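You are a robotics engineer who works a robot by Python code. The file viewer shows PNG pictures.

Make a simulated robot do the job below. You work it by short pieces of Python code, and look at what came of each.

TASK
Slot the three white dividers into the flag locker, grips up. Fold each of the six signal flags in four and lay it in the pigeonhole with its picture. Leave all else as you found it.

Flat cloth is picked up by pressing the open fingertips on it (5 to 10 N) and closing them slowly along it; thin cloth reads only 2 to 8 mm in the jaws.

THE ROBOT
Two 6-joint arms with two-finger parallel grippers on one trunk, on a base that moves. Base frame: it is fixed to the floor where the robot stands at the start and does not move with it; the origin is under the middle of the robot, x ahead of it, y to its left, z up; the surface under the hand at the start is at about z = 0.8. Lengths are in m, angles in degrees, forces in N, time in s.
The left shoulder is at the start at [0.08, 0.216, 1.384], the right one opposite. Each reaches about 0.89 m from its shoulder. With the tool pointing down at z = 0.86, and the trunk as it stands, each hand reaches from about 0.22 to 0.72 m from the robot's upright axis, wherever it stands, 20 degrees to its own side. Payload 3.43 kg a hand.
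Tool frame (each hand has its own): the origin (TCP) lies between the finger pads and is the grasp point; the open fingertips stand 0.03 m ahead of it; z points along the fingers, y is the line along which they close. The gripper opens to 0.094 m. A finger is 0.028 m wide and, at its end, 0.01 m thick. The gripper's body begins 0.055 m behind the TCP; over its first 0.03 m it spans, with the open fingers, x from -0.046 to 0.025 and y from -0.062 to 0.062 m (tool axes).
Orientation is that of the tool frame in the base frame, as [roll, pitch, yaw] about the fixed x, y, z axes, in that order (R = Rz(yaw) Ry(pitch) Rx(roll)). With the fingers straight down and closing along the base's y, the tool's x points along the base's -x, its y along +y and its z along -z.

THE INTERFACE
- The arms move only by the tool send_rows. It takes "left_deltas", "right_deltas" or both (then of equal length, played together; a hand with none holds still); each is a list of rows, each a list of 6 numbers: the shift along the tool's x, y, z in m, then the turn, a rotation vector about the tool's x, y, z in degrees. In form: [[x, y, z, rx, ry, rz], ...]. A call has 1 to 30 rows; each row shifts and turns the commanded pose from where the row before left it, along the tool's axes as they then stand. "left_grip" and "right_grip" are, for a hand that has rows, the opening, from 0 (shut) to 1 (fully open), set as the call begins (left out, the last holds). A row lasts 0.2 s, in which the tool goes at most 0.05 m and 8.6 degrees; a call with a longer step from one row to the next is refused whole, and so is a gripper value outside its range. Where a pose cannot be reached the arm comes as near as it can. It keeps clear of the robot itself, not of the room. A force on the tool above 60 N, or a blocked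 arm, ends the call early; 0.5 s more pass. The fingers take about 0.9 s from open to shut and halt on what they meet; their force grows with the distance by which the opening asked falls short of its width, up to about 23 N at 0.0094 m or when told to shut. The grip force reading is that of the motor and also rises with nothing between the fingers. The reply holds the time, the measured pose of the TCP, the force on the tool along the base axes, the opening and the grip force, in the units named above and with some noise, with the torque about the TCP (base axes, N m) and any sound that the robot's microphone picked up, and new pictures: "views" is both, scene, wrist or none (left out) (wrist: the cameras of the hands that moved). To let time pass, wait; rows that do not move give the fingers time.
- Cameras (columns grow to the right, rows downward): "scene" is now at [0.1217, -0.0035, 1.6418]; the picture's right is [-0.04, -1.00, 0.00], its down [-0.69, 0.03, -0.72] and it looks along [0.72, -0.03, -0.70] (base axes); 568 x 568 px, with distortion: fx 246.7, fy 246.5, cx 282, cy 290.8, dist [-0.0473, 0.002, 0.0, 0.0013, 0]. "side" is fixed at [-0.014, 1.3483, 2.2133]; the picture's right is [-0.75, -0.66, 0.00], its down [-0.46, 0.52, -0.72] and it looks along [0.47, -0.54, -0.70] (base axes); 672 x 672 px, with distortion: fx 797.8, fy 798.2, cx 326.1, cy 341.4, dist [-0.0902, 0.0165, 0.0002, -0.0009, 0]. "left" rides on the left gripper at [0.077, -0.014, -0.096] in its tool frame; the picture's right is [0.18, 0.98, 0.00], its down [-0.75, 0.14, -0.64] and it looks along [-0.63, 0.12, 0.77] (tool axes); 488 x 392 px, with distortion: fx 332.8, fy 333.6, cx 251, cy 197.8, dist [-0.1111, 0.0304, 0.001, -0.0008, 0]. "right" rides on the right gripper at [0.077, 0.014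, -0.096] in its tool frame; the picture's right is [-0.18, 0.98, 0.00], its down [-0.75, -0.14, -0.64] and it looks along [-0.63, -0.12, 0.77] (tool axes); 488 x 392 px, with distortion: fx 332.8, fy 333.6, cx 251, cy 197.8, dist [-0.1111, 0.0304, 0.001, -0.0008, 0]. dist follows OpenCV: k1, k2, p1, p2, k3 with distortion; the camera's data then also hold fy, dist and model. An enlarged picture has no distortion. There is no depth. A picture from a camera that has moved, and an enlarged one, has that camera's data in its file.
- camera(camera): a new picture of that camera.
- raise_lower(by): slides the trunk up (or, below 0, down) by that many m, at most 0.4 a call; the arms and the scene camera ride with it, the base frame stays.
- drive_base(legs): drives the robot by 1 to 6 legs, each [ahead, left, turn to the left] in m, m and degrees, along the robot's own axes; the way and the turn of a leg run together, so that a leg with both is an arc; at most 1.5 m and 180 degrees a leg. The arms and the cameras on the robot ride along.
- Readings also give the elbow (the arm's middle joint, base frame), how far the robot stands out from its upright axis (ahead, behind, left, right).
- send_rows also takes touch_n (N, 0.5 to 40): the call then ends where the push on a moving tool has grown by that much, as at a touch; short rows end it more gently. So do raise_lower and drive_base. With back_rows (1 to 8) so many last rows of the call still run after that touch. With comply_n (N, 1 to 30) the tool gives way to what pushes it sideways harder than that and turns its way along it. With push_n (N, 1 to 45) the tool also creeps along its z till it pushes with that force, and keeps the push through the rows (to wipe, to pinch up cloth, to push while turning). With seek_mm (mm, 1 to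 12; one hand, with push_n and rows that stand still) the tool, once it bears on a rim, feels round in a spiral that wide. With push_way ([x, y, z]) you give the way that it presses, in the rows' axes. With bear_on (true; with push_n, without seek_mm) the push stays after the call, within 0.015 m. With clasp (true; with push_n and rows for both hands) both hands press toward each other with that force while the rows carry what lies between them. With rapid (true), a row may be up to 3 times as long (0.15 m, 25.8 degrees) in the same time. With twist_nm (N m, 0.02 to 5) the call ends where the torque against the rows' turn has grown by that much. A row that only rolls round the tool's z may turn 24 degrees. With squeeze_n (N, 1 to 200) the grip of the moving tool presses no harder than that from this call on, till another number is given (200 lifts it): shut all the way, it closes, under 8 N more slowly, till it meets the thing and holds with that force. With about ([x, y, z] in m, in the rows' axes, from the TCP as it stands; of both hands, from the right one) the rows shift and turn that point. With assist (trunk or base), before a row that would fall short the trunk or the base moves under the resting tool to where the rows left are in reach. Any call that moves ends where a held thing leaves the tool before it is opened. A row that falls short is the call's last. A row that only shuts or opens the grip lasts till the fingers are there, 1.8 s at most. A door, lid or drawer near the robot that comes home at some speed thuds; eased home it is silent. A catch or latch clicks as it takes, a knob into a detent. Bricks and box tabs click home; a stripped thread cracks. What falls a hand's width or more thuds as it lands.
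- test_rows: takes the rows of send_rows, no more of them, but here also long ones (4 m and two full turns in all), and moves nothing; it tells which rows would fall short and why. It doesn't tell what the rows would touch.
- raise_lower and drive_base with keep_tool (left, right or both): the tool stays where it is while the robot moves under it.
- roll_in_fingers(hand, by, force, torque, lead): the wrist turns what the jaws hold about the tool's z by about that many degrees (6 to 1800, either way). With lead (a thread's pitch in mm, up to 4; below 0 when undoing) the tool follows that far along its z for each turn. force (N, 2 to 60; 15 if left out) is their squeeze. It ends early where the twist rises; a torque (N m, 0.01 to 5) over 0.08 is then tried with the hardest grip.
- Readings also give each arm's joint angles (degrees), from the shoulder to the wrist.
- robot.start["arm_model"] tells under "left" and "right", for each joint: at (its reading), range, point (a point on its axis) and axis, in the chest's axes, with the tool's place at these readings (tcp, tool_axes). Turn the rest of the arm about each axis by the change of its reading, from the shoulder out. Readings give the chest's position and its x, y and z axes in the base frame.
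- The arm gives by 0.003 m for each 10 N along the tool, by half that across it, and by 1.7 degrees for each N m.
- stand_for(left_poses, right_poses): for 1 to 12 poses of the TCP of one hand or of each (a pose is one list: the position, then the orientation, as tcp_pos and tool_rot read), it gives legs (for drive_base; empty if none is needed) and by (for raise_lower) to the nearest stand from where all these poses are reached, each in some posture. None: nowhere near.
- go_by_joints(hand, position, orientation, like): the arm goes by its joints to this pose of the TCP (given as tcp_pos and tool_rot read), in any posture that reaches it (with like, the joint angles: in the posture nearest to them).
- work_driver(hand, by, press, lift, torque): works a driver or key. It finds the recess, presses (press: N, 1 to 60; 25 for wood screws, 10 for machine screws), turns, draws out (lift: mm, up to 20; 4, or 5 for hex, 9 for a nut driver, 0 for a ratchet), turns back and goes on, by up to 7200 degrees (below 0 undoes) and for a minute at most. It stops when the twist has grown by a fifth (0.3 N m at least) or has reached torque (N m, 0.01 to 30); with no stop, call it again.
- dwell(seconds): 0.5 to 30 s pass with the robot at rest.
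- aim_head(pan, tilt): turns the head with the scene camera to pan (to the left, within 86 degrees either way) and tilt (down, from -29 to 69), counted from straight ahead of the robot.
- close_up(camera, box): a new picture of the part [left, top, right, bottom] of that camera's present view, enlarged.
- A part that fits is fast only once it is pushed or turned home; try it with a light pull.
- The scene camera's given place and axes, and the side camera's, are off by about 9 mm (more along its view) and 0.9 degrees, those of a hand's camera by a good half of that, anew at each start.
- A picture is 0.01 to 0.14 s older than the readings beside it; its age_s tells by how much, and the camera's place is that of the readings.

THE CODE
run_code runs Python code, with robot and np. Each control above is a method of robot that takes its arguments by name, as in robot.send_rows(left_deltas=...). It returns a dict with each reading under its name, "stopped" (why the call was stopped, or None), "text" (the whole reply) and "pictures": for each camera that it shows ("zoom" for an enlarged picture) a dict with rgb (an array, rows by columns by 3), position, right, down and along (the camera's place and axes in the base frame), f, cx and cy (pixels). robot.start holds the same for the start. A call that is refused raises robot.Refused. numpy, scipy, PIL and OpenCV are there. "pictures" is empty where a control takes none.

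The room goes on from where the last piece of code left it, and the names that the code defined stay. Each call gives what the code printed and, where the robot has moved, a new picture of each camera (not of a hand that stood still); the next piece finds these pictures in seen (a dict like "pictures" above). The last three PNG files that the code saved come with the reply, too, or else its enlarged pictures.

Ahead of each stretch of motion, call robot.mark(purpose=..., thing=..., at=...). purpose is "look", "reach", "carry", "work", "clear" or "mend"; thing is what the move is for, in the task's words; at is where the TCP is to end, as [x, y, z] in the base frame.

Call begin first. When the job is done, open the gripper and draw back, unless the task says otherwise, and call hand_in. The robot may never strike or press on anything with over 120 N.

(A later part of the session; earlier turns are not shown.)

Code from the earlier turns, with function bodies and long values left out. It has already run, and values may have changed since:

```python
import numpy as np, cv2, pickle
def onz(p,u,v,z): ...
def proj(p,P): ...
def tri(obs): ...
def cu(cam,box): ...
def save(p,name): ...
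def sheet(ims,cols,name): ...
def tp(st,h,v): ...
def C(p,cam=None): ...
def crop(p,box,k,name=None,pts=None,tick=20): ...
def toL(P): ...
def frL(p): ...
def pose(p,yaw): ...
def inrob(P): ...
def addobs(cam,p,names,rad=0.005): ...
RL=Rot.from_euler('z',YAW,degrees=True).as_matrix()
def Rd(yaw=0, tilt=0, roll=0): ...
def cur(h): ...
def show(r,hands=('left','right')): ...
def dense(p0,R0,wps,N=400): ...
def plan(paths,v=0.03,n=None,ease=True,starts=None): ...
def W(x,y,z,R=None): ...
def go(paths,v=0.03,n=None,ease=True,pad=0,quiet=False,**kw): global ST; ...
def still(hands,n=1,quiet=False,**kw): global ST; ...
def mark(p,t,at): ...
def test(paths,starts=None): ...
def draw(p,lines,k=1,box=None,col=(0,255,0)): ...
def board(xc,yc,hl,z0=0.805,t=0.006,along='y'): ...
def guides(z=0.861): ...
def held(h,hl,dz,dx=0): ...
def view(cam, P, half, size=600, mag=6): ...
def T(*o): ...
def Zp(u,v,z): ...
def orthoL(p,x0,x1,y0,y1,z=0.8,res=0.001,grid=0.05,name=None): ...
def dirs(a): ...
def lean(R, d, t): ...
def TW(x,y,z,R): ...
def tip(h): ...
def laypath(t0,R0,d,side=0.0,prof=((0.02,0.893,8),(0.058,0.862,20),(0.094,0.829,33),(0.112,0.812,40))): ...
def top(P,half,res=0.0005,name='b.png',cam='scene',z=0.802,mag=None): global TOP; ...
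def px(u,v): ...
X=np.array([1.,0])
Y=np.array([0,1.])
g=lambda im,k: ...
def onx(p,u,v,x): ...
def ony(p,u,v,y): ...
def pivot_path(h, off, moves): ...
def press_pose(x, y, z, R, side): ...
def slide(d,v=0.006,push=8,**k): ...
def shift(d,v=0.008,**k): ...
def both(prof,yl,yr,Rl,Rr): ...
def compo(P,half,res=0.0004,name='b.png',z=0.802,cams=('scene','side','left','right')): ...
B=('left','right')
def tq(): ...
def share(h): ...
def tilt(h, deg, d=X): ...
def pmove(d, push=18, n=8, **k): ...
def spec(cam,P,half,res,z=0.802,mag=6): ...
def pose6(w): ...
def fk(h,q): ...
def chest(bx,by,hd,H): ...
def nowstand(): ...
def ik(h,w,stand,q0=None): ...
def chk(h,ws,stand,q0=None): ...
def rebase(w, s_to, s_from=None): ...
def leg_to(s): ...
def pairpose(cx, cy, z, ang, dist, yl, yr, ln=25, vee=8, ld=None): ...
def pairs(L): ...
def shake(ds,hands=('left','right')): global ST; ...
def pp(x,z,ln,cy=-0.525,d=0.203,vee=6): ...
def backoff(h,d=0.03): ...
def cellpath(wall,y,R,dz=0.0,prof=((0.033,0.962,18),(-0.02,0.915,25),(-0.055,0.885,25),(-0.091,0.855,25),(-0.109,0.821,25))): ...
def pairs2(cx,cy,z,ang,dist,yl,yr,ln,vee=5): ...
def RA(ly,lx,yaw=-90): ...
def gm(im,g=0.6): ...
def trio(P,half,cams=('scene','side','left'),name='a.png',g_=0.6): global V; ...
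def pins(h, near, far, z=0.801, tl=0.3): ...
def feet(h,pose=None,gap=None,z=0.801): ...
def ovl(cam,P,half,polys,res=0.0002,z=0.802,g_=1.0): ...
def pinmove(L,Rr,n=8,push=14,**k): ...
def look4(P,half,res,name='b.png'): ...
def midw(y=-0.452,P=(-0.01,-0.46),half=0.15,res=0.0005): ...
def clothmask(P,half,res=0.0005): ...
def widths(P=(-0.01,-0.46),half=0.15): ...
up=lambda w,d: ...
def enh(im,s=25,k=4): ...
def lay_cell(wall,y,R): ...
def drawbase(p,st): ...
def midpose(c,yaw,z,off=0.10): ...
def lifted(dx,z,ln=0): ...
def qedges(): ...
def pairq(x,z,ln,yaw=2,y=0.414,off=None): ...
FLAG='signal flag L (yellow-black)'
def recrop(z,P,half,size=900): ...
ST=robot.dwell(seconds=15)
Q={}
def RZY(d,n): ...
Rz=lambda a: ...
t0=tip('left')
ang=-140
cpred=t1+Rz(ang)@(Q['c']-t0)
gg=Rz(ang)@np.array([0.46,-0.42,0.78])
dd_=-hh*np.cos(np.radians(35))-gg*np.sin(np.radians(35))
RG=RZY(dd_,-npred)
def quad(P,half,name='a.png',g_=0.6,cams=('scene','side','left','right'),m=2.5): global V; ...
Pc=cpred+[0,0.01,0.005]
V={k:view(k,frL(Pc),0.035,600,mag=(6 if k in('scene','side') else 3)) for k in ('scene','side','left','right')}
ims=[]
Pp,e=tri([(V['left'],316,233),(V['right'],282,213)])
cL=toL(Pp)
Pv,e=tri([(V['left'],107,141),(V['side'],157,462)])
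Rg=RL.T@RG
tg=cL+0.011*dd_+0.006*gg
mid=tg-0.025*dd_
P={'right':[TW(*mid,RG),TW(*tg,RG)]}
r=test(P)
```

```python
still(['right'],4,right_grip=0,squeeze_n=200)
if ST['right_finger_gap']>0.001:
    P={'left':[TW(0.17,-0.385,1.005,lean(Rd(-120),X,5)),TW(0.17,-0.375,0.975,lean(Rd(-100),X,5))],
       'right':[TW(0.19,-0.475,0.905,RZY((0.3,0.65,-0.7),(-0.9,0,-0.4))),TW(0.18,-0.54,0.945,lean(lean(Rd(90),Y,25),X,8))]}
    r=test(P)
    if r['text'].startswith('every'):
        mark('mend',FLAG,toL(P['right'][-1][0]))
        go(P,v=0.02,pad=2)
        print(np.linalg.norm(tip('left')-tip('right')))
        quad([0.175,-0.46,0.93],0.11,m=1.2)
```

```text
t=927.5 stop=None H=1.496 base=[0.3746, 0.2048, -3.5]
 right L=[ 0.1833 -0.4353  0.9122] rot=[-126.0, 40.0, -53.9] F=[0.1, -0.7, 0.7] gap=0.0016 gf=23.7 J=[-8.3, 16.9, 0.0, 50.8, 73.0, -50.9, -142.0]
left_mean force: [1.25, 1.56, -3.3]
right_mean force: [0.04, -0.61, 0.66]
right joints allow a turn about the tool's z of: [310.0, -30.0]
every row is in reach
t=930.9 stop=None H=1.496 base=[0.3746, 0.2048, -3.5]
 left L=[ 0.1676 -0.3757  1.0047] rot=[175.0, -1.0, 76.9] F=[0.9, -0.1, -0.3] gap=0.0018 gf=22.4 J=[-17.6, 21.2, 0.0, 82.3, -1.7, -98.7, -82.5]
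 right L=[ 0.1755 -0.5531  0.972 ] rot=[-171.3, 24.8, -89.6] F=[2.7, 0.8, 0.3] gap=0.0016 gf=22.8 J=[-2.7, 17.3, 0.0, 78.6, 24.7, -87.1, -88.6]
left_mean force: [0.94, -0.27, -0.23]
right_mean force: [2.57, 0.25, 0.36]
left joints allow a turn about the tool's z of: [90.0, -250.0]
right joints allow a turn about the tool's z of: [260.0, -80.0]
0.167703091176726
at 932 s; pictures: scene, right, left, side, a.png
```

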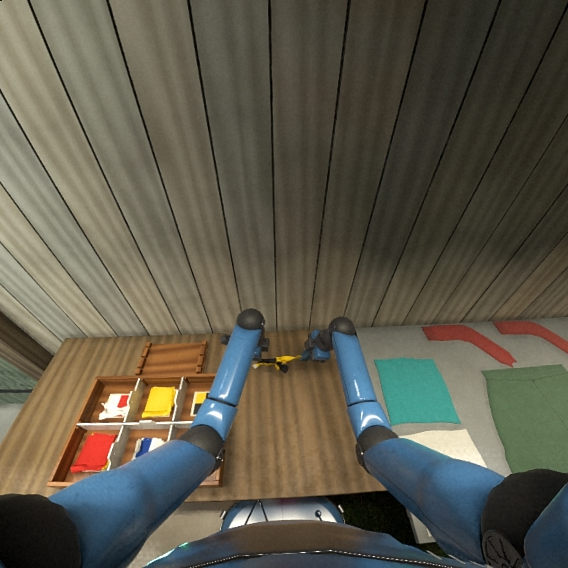

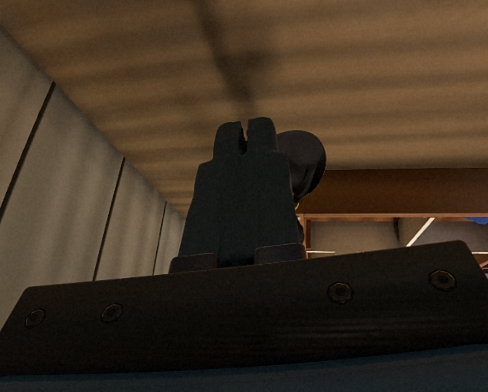

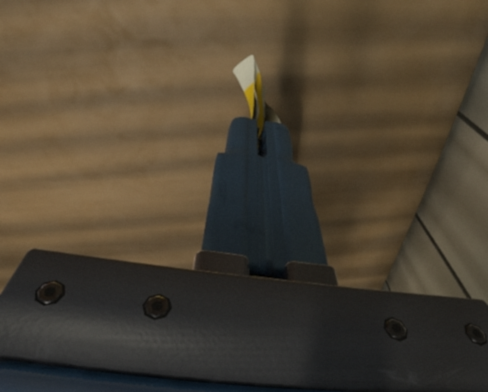

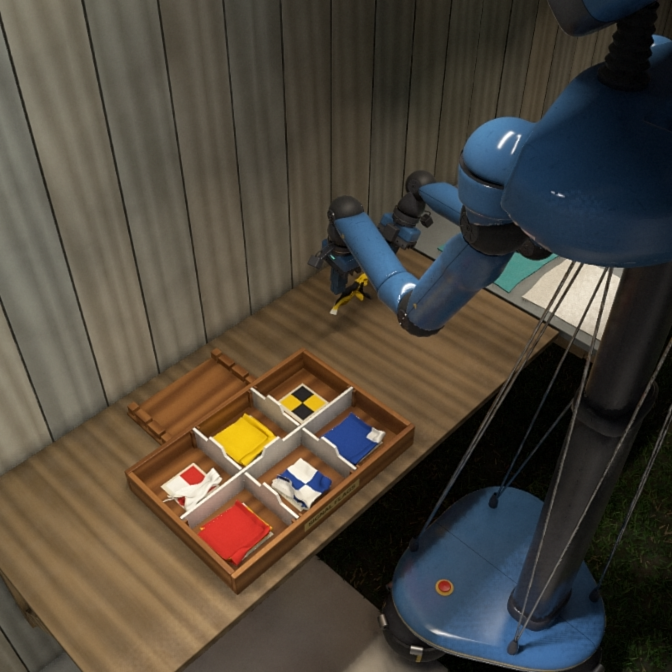

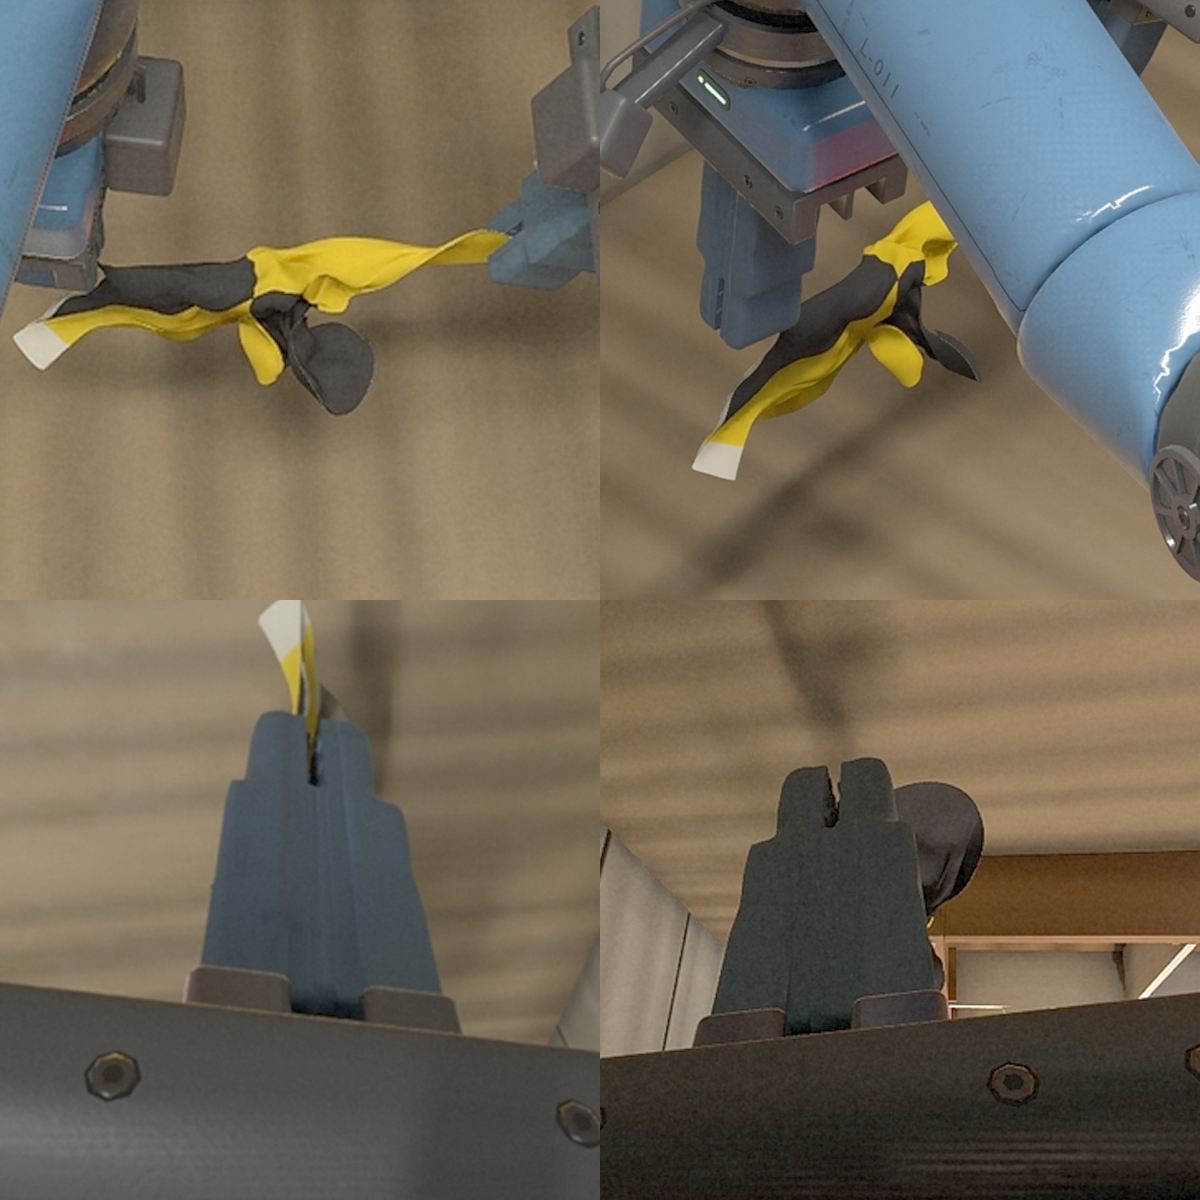

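```python
mark('mend',FLAG,toL(cur('right')[0])+[0,-0.03,0])
ims=[view('scene',frL([0.175,-0.465,0.94]),0.125,900,5)['rgb'][300:650]]
for i in range(2):
    shift({'right':(0,-0.016,0.004)},v=0.004,pad=3,touch_n=7,quiet=True)
    print(ST['stopped'],np.linalg.norm(tip('left')-tip('right')),ST['left_ft_force'],ST['right_ft_force'],ST['left_finger_gap'],ST['right_finger_gap'])
    ims.append(view('scene',frL([0.175,-0.465,0.94]),0.125,900,5)['rgb'][300:650])
    if ST['stopped']: break
save(gm(np.vstack(ims),0.6),'a.png')
```

```text
None 0.182694172054276 [1.0, -0.4, -0.3] [1.2, 1.1, 0.1] 0.0018 0.0016
None 0.19788004790172273 [1.0, -0.7, -0.4] [1.4, 2.7, -0.5] 0.0018 0.0016
at 936 s; pictures: scene, right, side, a.png
```

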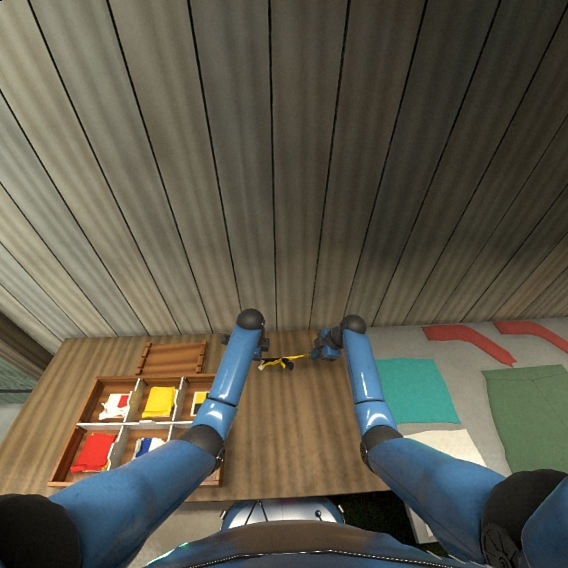

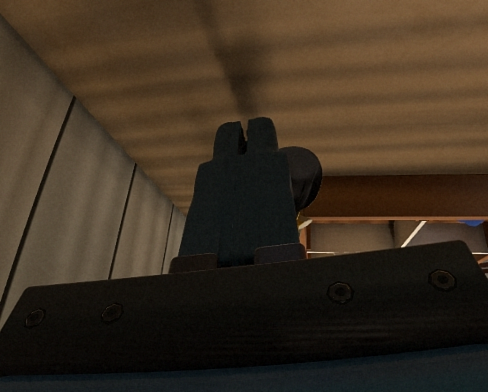

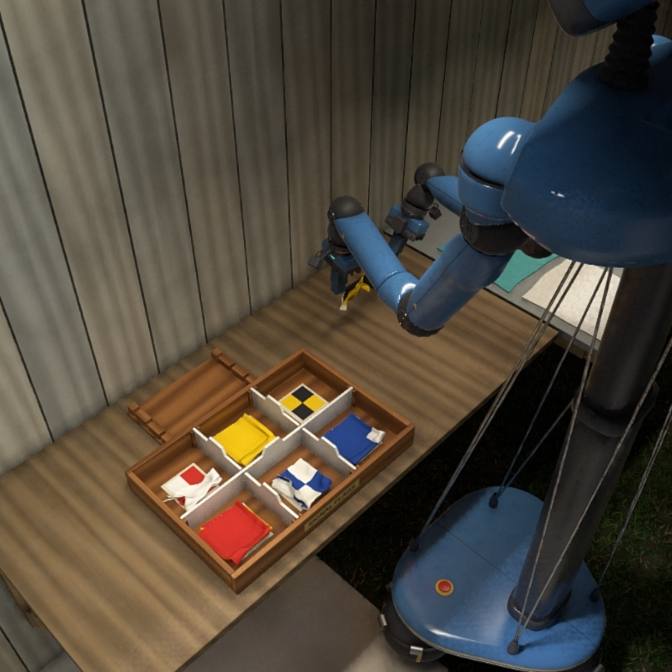

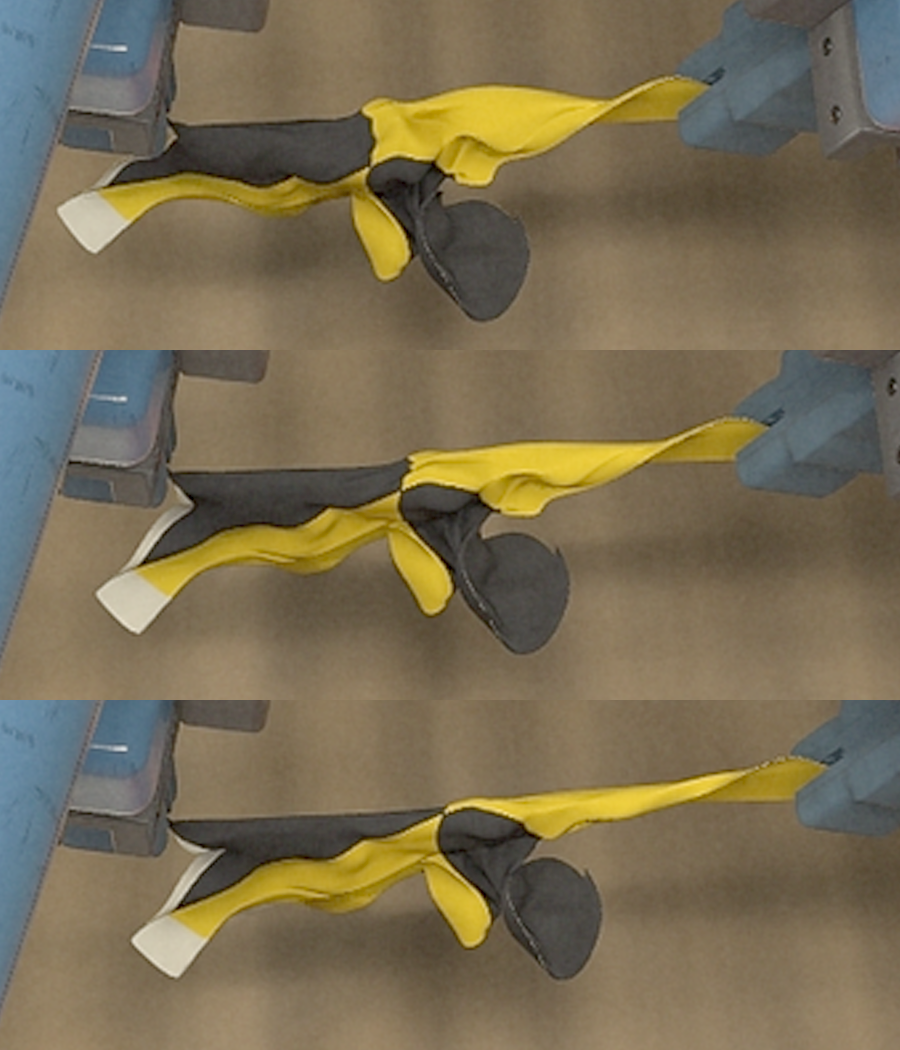

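```python
c=view('scene',frL([0.175,-0.45,0.94]),0.085,1000,6); d=view('side',frL([0.175,-0.43,0.94]),0.07,1000,6)
sheet([gm(c['rgb'],0.5),gm(d['rgb'],0.5)],2,'a.png')
e=cu('right',[230,110,370,222]); f=cu('left',[170,20,330,148])
sheet([gm(cv2.resize(e['rgb'],(900,720)),0.45),gm(cv2.resize(f['rgb'],(900,720)),0.6)],2,'b.png')
```

```text
at 936 s; pictures: a.png, b.png
```

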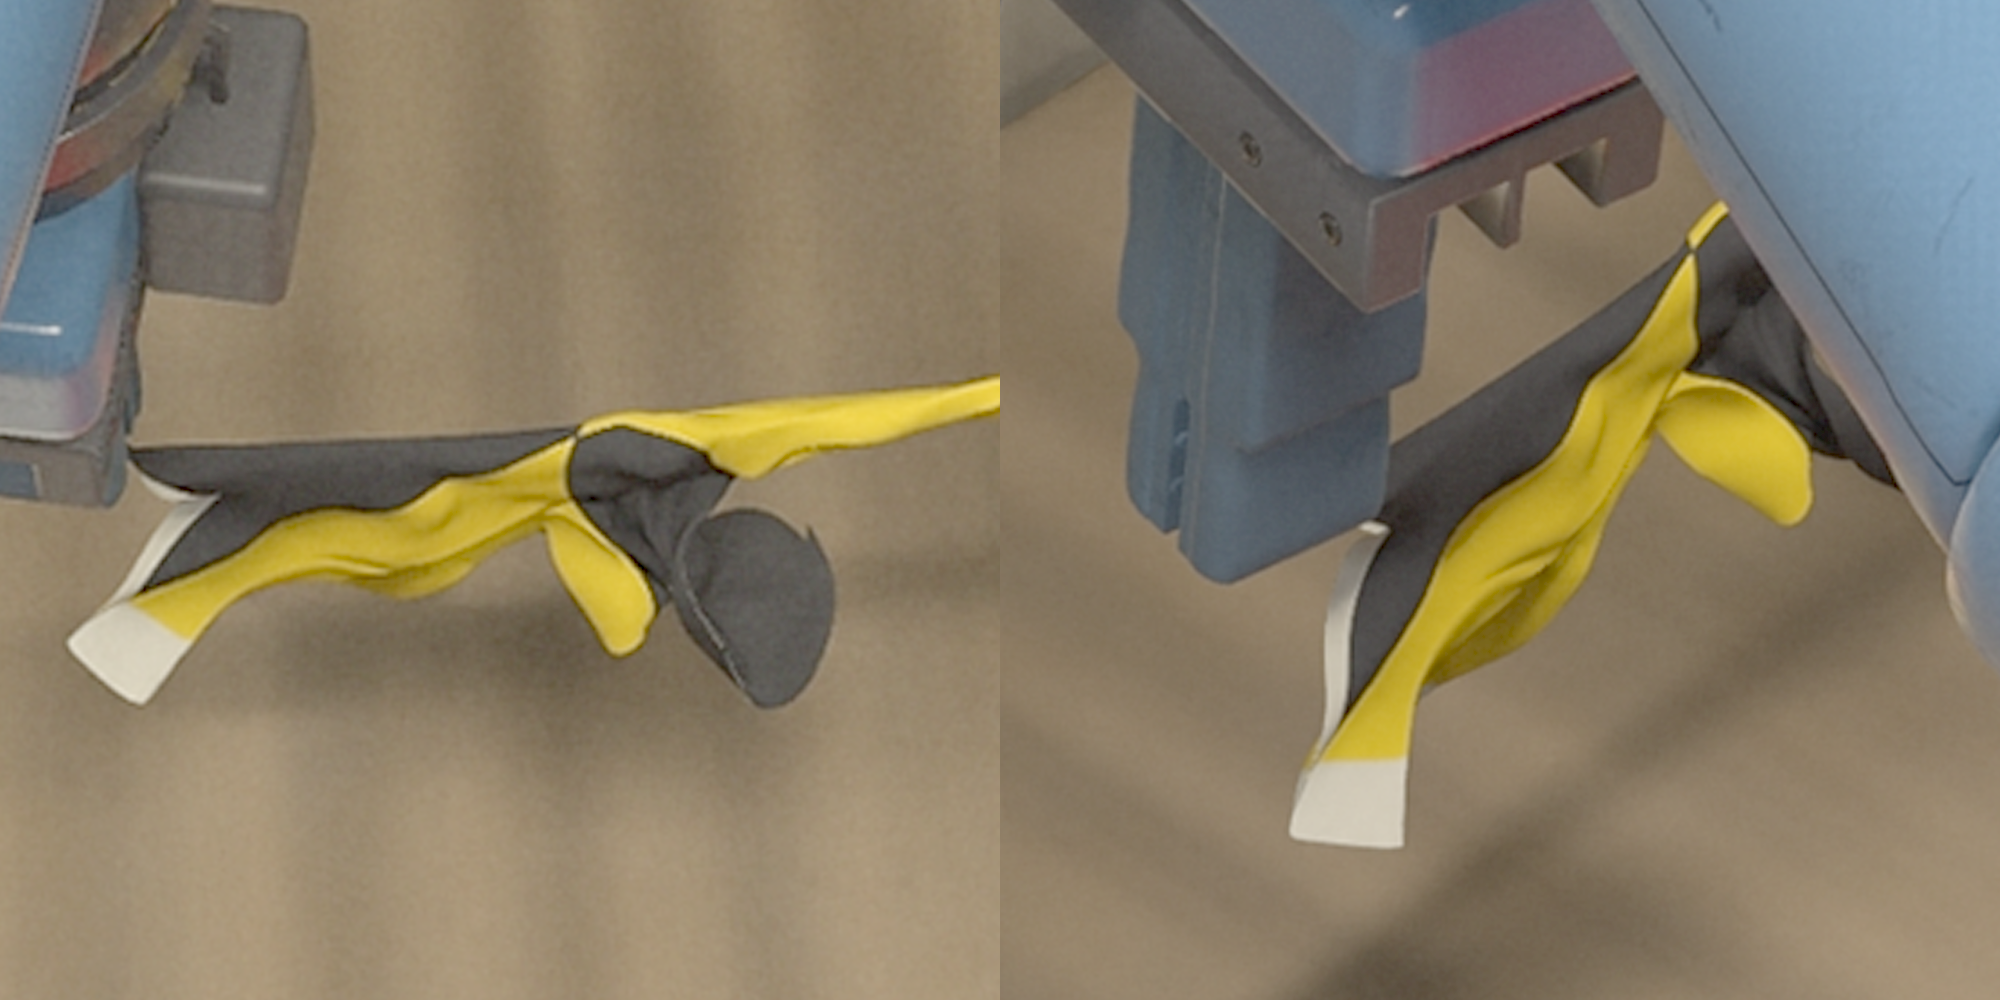

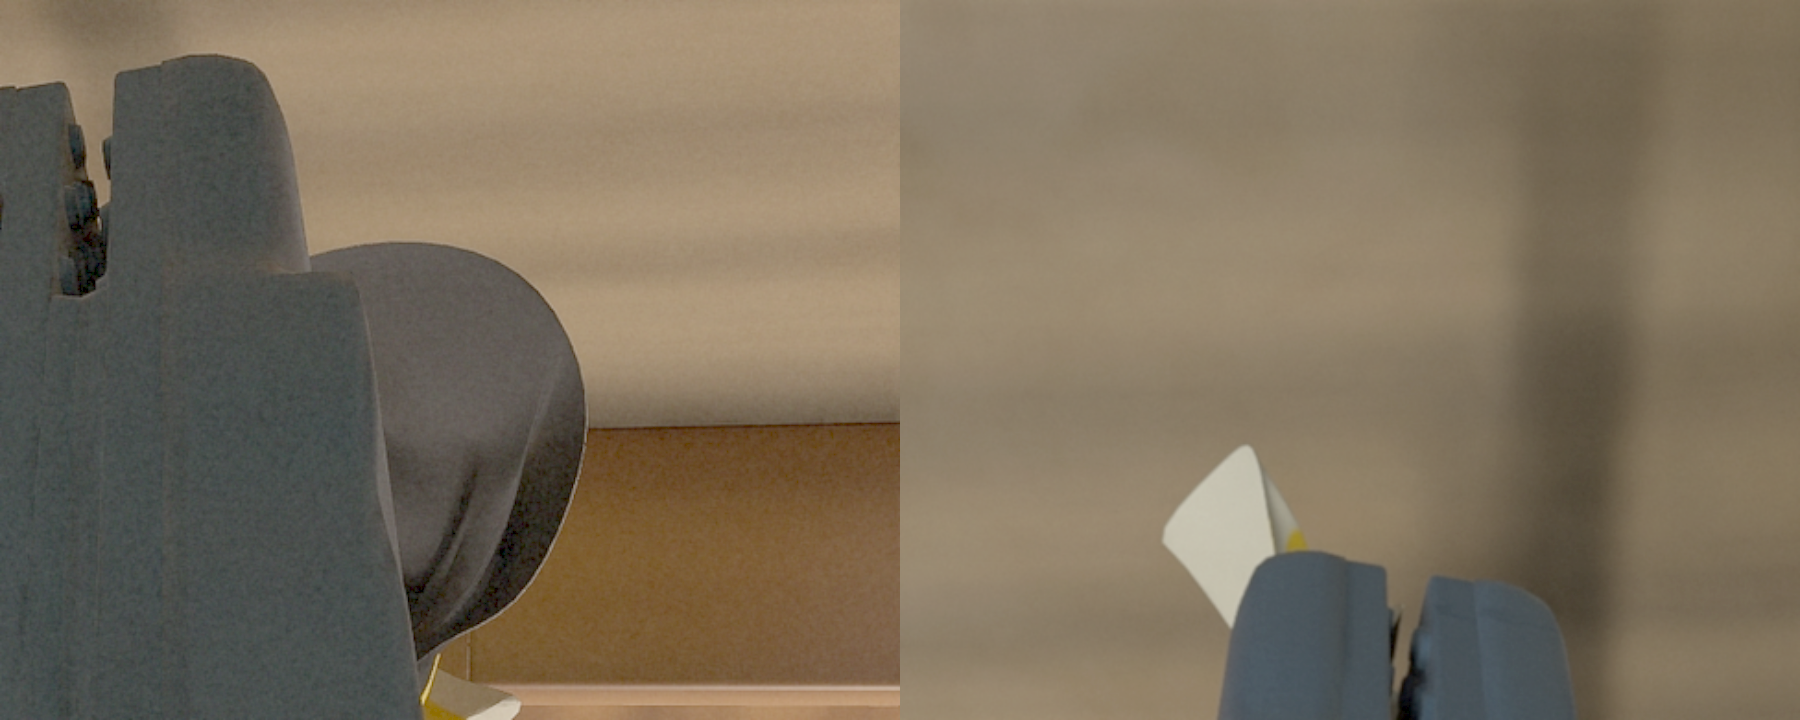

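```python
e=C(cu('right',[230,110,370,222]),'right'); k=e['rgb'].shape[1]/900
print(e['rgb'].shape)
for n,s,r_ in [('disc',(757,605),(440,420)),('tip',(765,708),(587,410)),('tip2',(765,708),(520,280))]:
    Pp,er=tri([(c,*s),(e,r_[0]*k,r_[1]*k)]); print(n,toL(Pp).round(3),er)
for n,s,r_ in [('centre',(578,433),(691,247)),('tongue',(622,655),(795,522)),('neck',(553,512),(668,400)),('cusp',(68,643),(291,836)),('cusp2',(140,703),(403,847))]:
    Pp,er=tri([(c,*s),(d,*r_)]); print(n,toL(Pp).round(3),er)
print(tip('left'),tip('right'))
```

```text
(392, 488, 3)
disc [ 0.162 -0.493  0.924] [0.0001, 0.0001]
tip [ 0.145 -0.493  0.923] [0.0011, 0.0011]
tip2 [ 0.152 -0.494  0.907] [0.0006, 0.0006]
centre [ 0.17  -0.463  0.969] [0.0001, 0.0001]
tongue [ 0.154 -0.47   0.924] [0.0003, 0.0003]
neck [ 0.17  -0.459  0.944] [0.0001, 0.0001]
cusp [ 0.163 -0.376  0.919] [0.0001, 0.0001]
cusp2 [ 0.153 -0.388  0.916] [0.0002, 0.0002]
[ 0.1702 -0.3757  0.9749] [ 0.179  -0.5722  0.9529]
at 936 s; pictures: 1722_zoom.png
```

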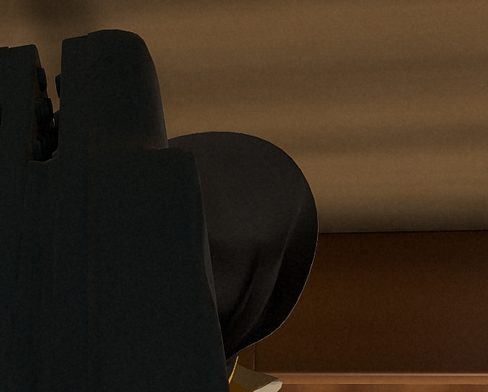

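```python
prof=[(0.185,0.89,8),(0.175,0.852,12),(0.15,0.828,18),(0.13,0.816,20)]
P={'left':[TW(x,-0.345,z,lean(Rd(-95),X,t)) for x,z,t in prof],'right':[TW(x,-0.536,z-0.002,lean(lean(Rd(90),Y,12),X,t)) for x,z,t in prof]}
for h in B: chk(h,P[h],nowstand(),ST[h+'_joint angles'])
r=test(P)
if r['text'].startswith('every'):
    mark('mend',FLAG,toL(P['right'][-1][0]))
    go(P,v=0.02,quiet=True)
    still(['right'],2,quiet=True,right_grip=0.16)
    p,R=cur('right')
    go({'right':[(p+RL@np.array([-0.005,-0.022,0.012]),R),TW(0.15,-0.535,0.885,lean(lean(Rd(90),Y,12),X,8))]},v=0.02,right_grip=0.25)
    quad([0.16,-0.45,0.815],0.09,m=1.5)
```

```text
left [ 0.181 -0.345  0.92 ] J [-14.  20.  68.  -2. -81. -81.] err 0.000 0.0 elbow [-0.15 -0.27  1.17]
left [ 0.169 -0.345  0.881] J [-15.  17.  65.  -3. -71. -79.] err 0.000 0.0 elbow [-0.17 -0.26  1.16]
left [ 0.141 -0.345  0.857] J [-16.  10.  70.  -6. -62. -76.] err 0.000 0.0 elbow [-0.22 -0.26  1.15]
left [ 0.12  -0.345  0.844] J [-18.   6.  72.  -7. -59. -74.] err 0.000 0.0 elbow [-0.24 -0.25  1.14]
right [ 0.181 -0.542  0.917] J [ -9.  20.  68.  11. -78. -83.] err 0.000 0.0 elbow [-0.16 -0.63  1.17]
right [ 0.169 -0.542  0.879] J [-10.  16.  65.  11. -68. -85.] err 0.000 0.0 elbow [-0.18 -0.64  1.16]
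right [ 0.141 -0.542  0.854] J [-11.   9.  69.  10. -59. -85.] err 0.000 0.0 elbow [-0.22 -0.64  1.14]
right [ 0.12  -0.542  0.842] J [-12.   5.  71.  10. -55. -85.] err 0.000 0.0 elbow [-0.24 -0.64  1.14]
every row is in reach
t=941.2 stop=None H=1.496 base=[0.3746, 0.2049, -3.5]
 right L=[ 0.1453 -0.5423  0.9145] rot=[-171.4, 12.2, -91.3] F=[-0.3, -0.4, -1.5] gap=0.0236 gf=0.0 J=[-9.9, 12.9, 0.0, 76.9, 11.0, -79.7, -82.3]
right joints allow a turn about the tool's z of: [250.0, -90.0]
at 941 s; pictures: scene, right, left, side, a.png
```

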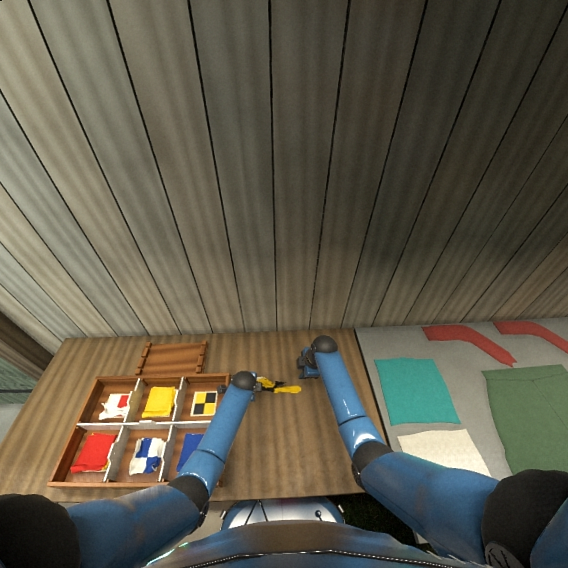

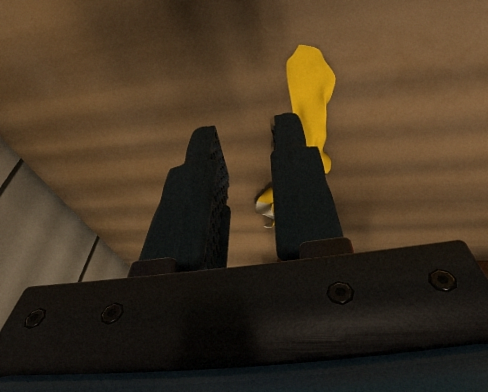

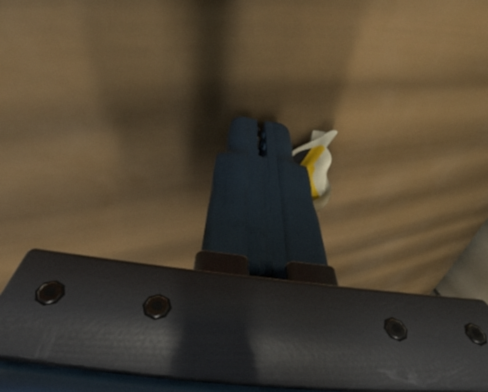

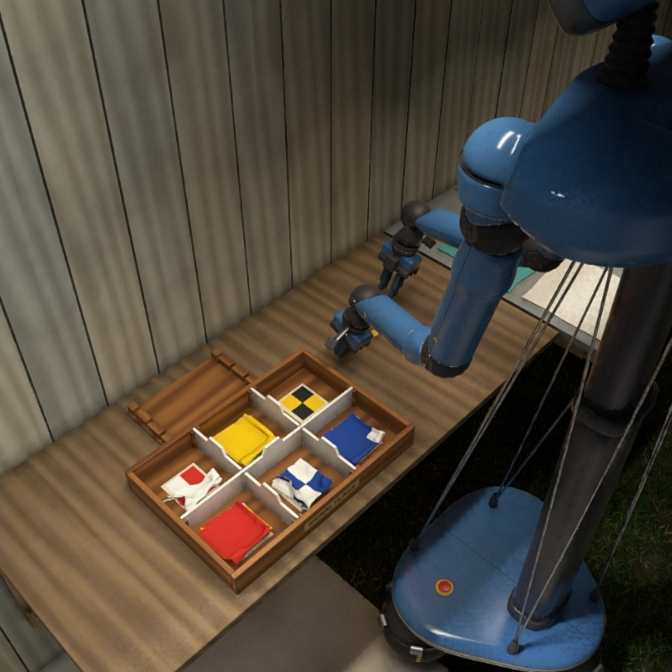

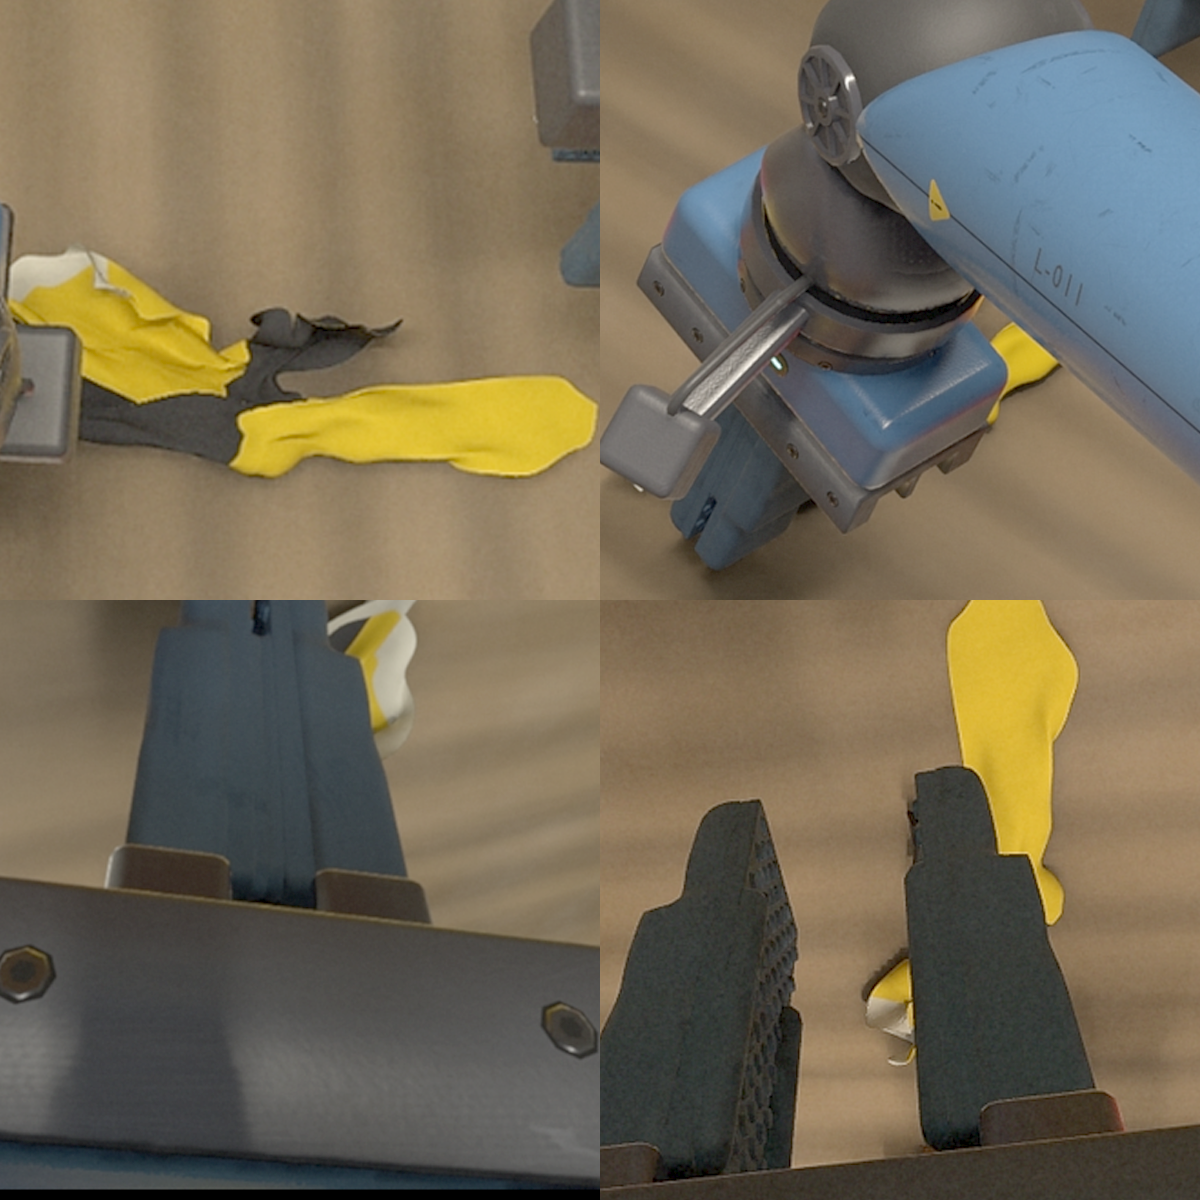

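```python
print([toL(onz(V['scene'],u,v,z)).round(3) for u,v,z in [(403,320,0.815),(300,315,0.825),(255,320,0.815),(330,365,0.802),(598,420,0.802),(235,465,0.802),(80,250,0.815)]])
P={'right':[TW(0.165,-0.50,0.872,lean(lean(Rd(90),Y,4),X,3))]}
r=test(P)
if r['text'].startswith('every'):
    mark('mend',FLAG,toL(P['right'][-1][0]))
    go(P,v=0.02,quiet=True,right_grip=0.4)
    V={k:view(k,frL([0.16,-0.455,0.812]),0.045,900,mag=(6 if k=='scene' else 3)) for k in ('scene','right')}
    sheet([gm(V[k]['rgb'],0.45) for k in V],2,'a.png')
```

```text
[array([ 0.152, -0.48 ,  0.815]), array([ 0.151, -0.45 ,  0.825]), array([ 0.154, -0.436,  0.815]), array([ 0.145, -0.458,  0.802]), array([ 0.125, -0.537,  0.802]), array([ 0.117, -0.429,  0.802]), array([ 0.179, -0.384,  0.815])]
every row is in reach
at 942 s; pictures: scene, right, side, a.png
```

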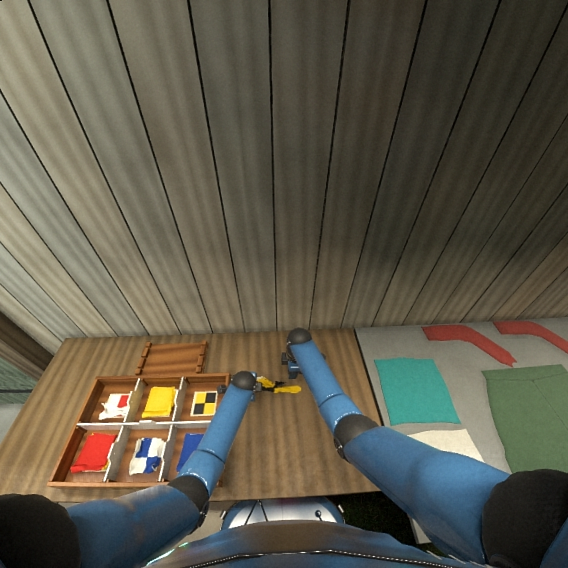

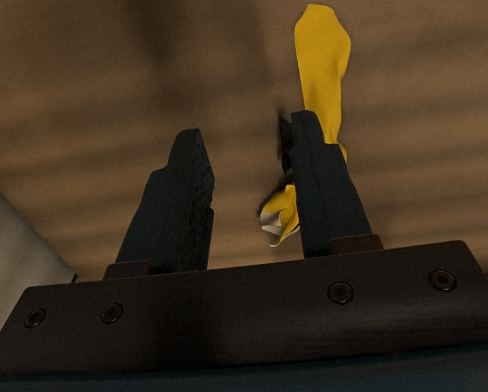

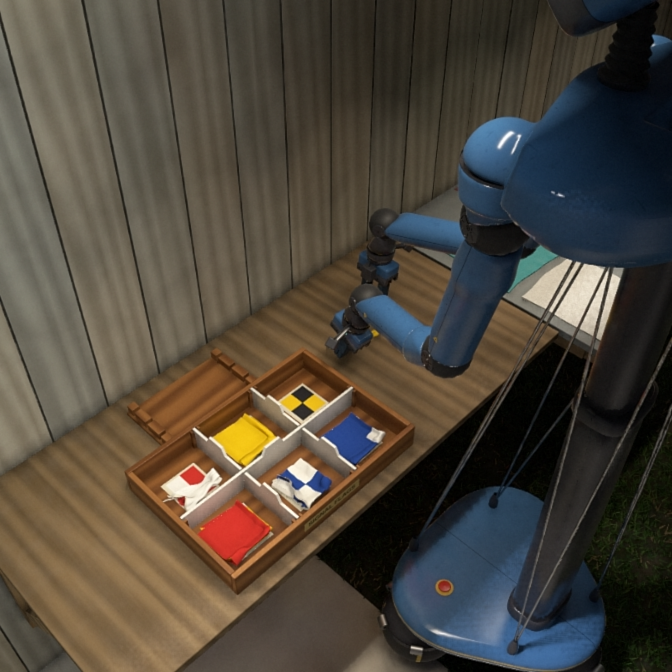

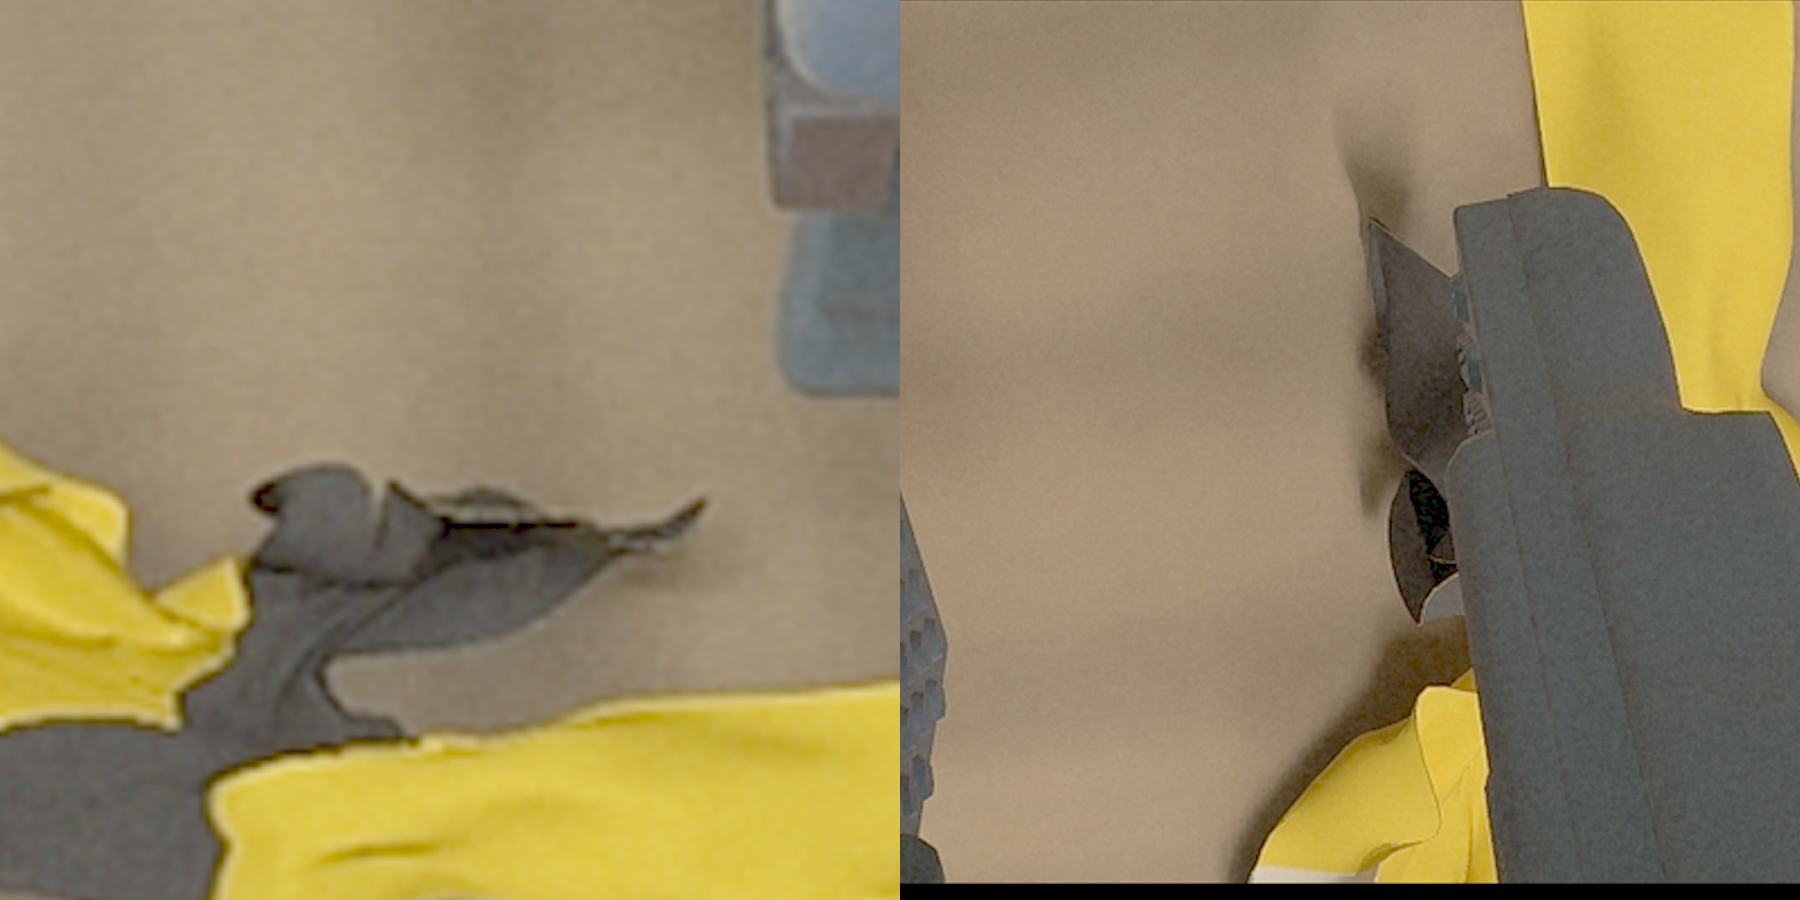

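```python
for n,s,r_ in [('tip',(705,500),(472,220)),('cusp a',(390,485),(520,622)),('cusp b',(255,495),(520,622)),('cusp c',(390,485),(510,468))]:
    Pp,er=tri([(V['scene'],*s),(V['right'],*r_)]); print(n,toL(Pp).round(4),er)
```

```text
tip [ 0.1544 -0.48    0.8111] [0.0004, 0.0004]
cusp a [ 0.152  -0.4476  0.8285] [0.0029, 0.0029]
cusp b [ 0.1549 -0.4353  0.8159] [0.0004, 0.0004]
cusp c [ 0.1558 -0.4496  0.8104] [0.0016, 0.0016]
at 942 s; pictures: none, as the robot has not moved
```

```python
Rv=Rd(90)
P={'right':[TW(0.155,-0.484,0.835,Rv),TW(0.154,-0.480,0.8055,Rv)]}
mark('mend',FLAG,toL(P['right'][-1][0]))
go(P,v=0.014,quiet=True,right_grip=0.18)
still(['right'],4,right_grip=0)
ims=[]
def strip(P=(0.14,-0.47,0.81),half=0.16,cut=(330,670)): return view('scene',frL(list(P)),half,1000,4)['rgb'][cut[0]:cut[1]]
if ST['right_finger_gap']>0.001:
    for y,z in((-0.53,0.815),(-0.565,0.816),(-0.59,0.816)):
        mark('mend',FLAG,[0.145,y,z+0.03])
        go({'right':[TW(0.145,y,z,Rv)]},v=0.006,pad=2,touch_n=8,quiet=True)
        print(ST['stopped'],np.linalg.norm(tip('left')-tip('right')),ST['left_ft_force'],ST['right_ft_force'],ST['left_finger_gap'],ST['right_finger_gap'])
        ims.append(strip())
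        if ST['stopped']: break
    save(gm(np.vstack(ims),0.55),'a.png')
```

```text
t=945.9 stop=None H=1.496 base=[0.3746, 0.2048, -3.5]
 right L=[ 0.1546 -0.4805  0.8354] rot=[179.7, -0.2, -93.2] F=[1.0, 1.3, 1.8] gap=0.0020 gf=23.6 J=[-21.2, 34.1, 0.0, 29.2, -0.1, -63.6, -69.0]
left_mean force: [1.43, -0.03, -2.43]
right_mean force: [1.12, 1.41, 1.82]
right joints allow a turn about the tool's z of: [240.0, -100.0]
None 0.18586930523583284 [1.8, 0.1, -2.5] [0.4, 2.6, 0.5] 0.0018 0.002
None 0.22049726447199033 [1.8, -0.2, -2.6] [1.3, 1.1, -0.4] 0.0018 0.002
None 0.24608196917094227 [1.8, -0.4, -2.6] [2.6, 2.0, 0.7] 0.0018 0.002
at 953 s; pictures: scene, right, side, a.png
```

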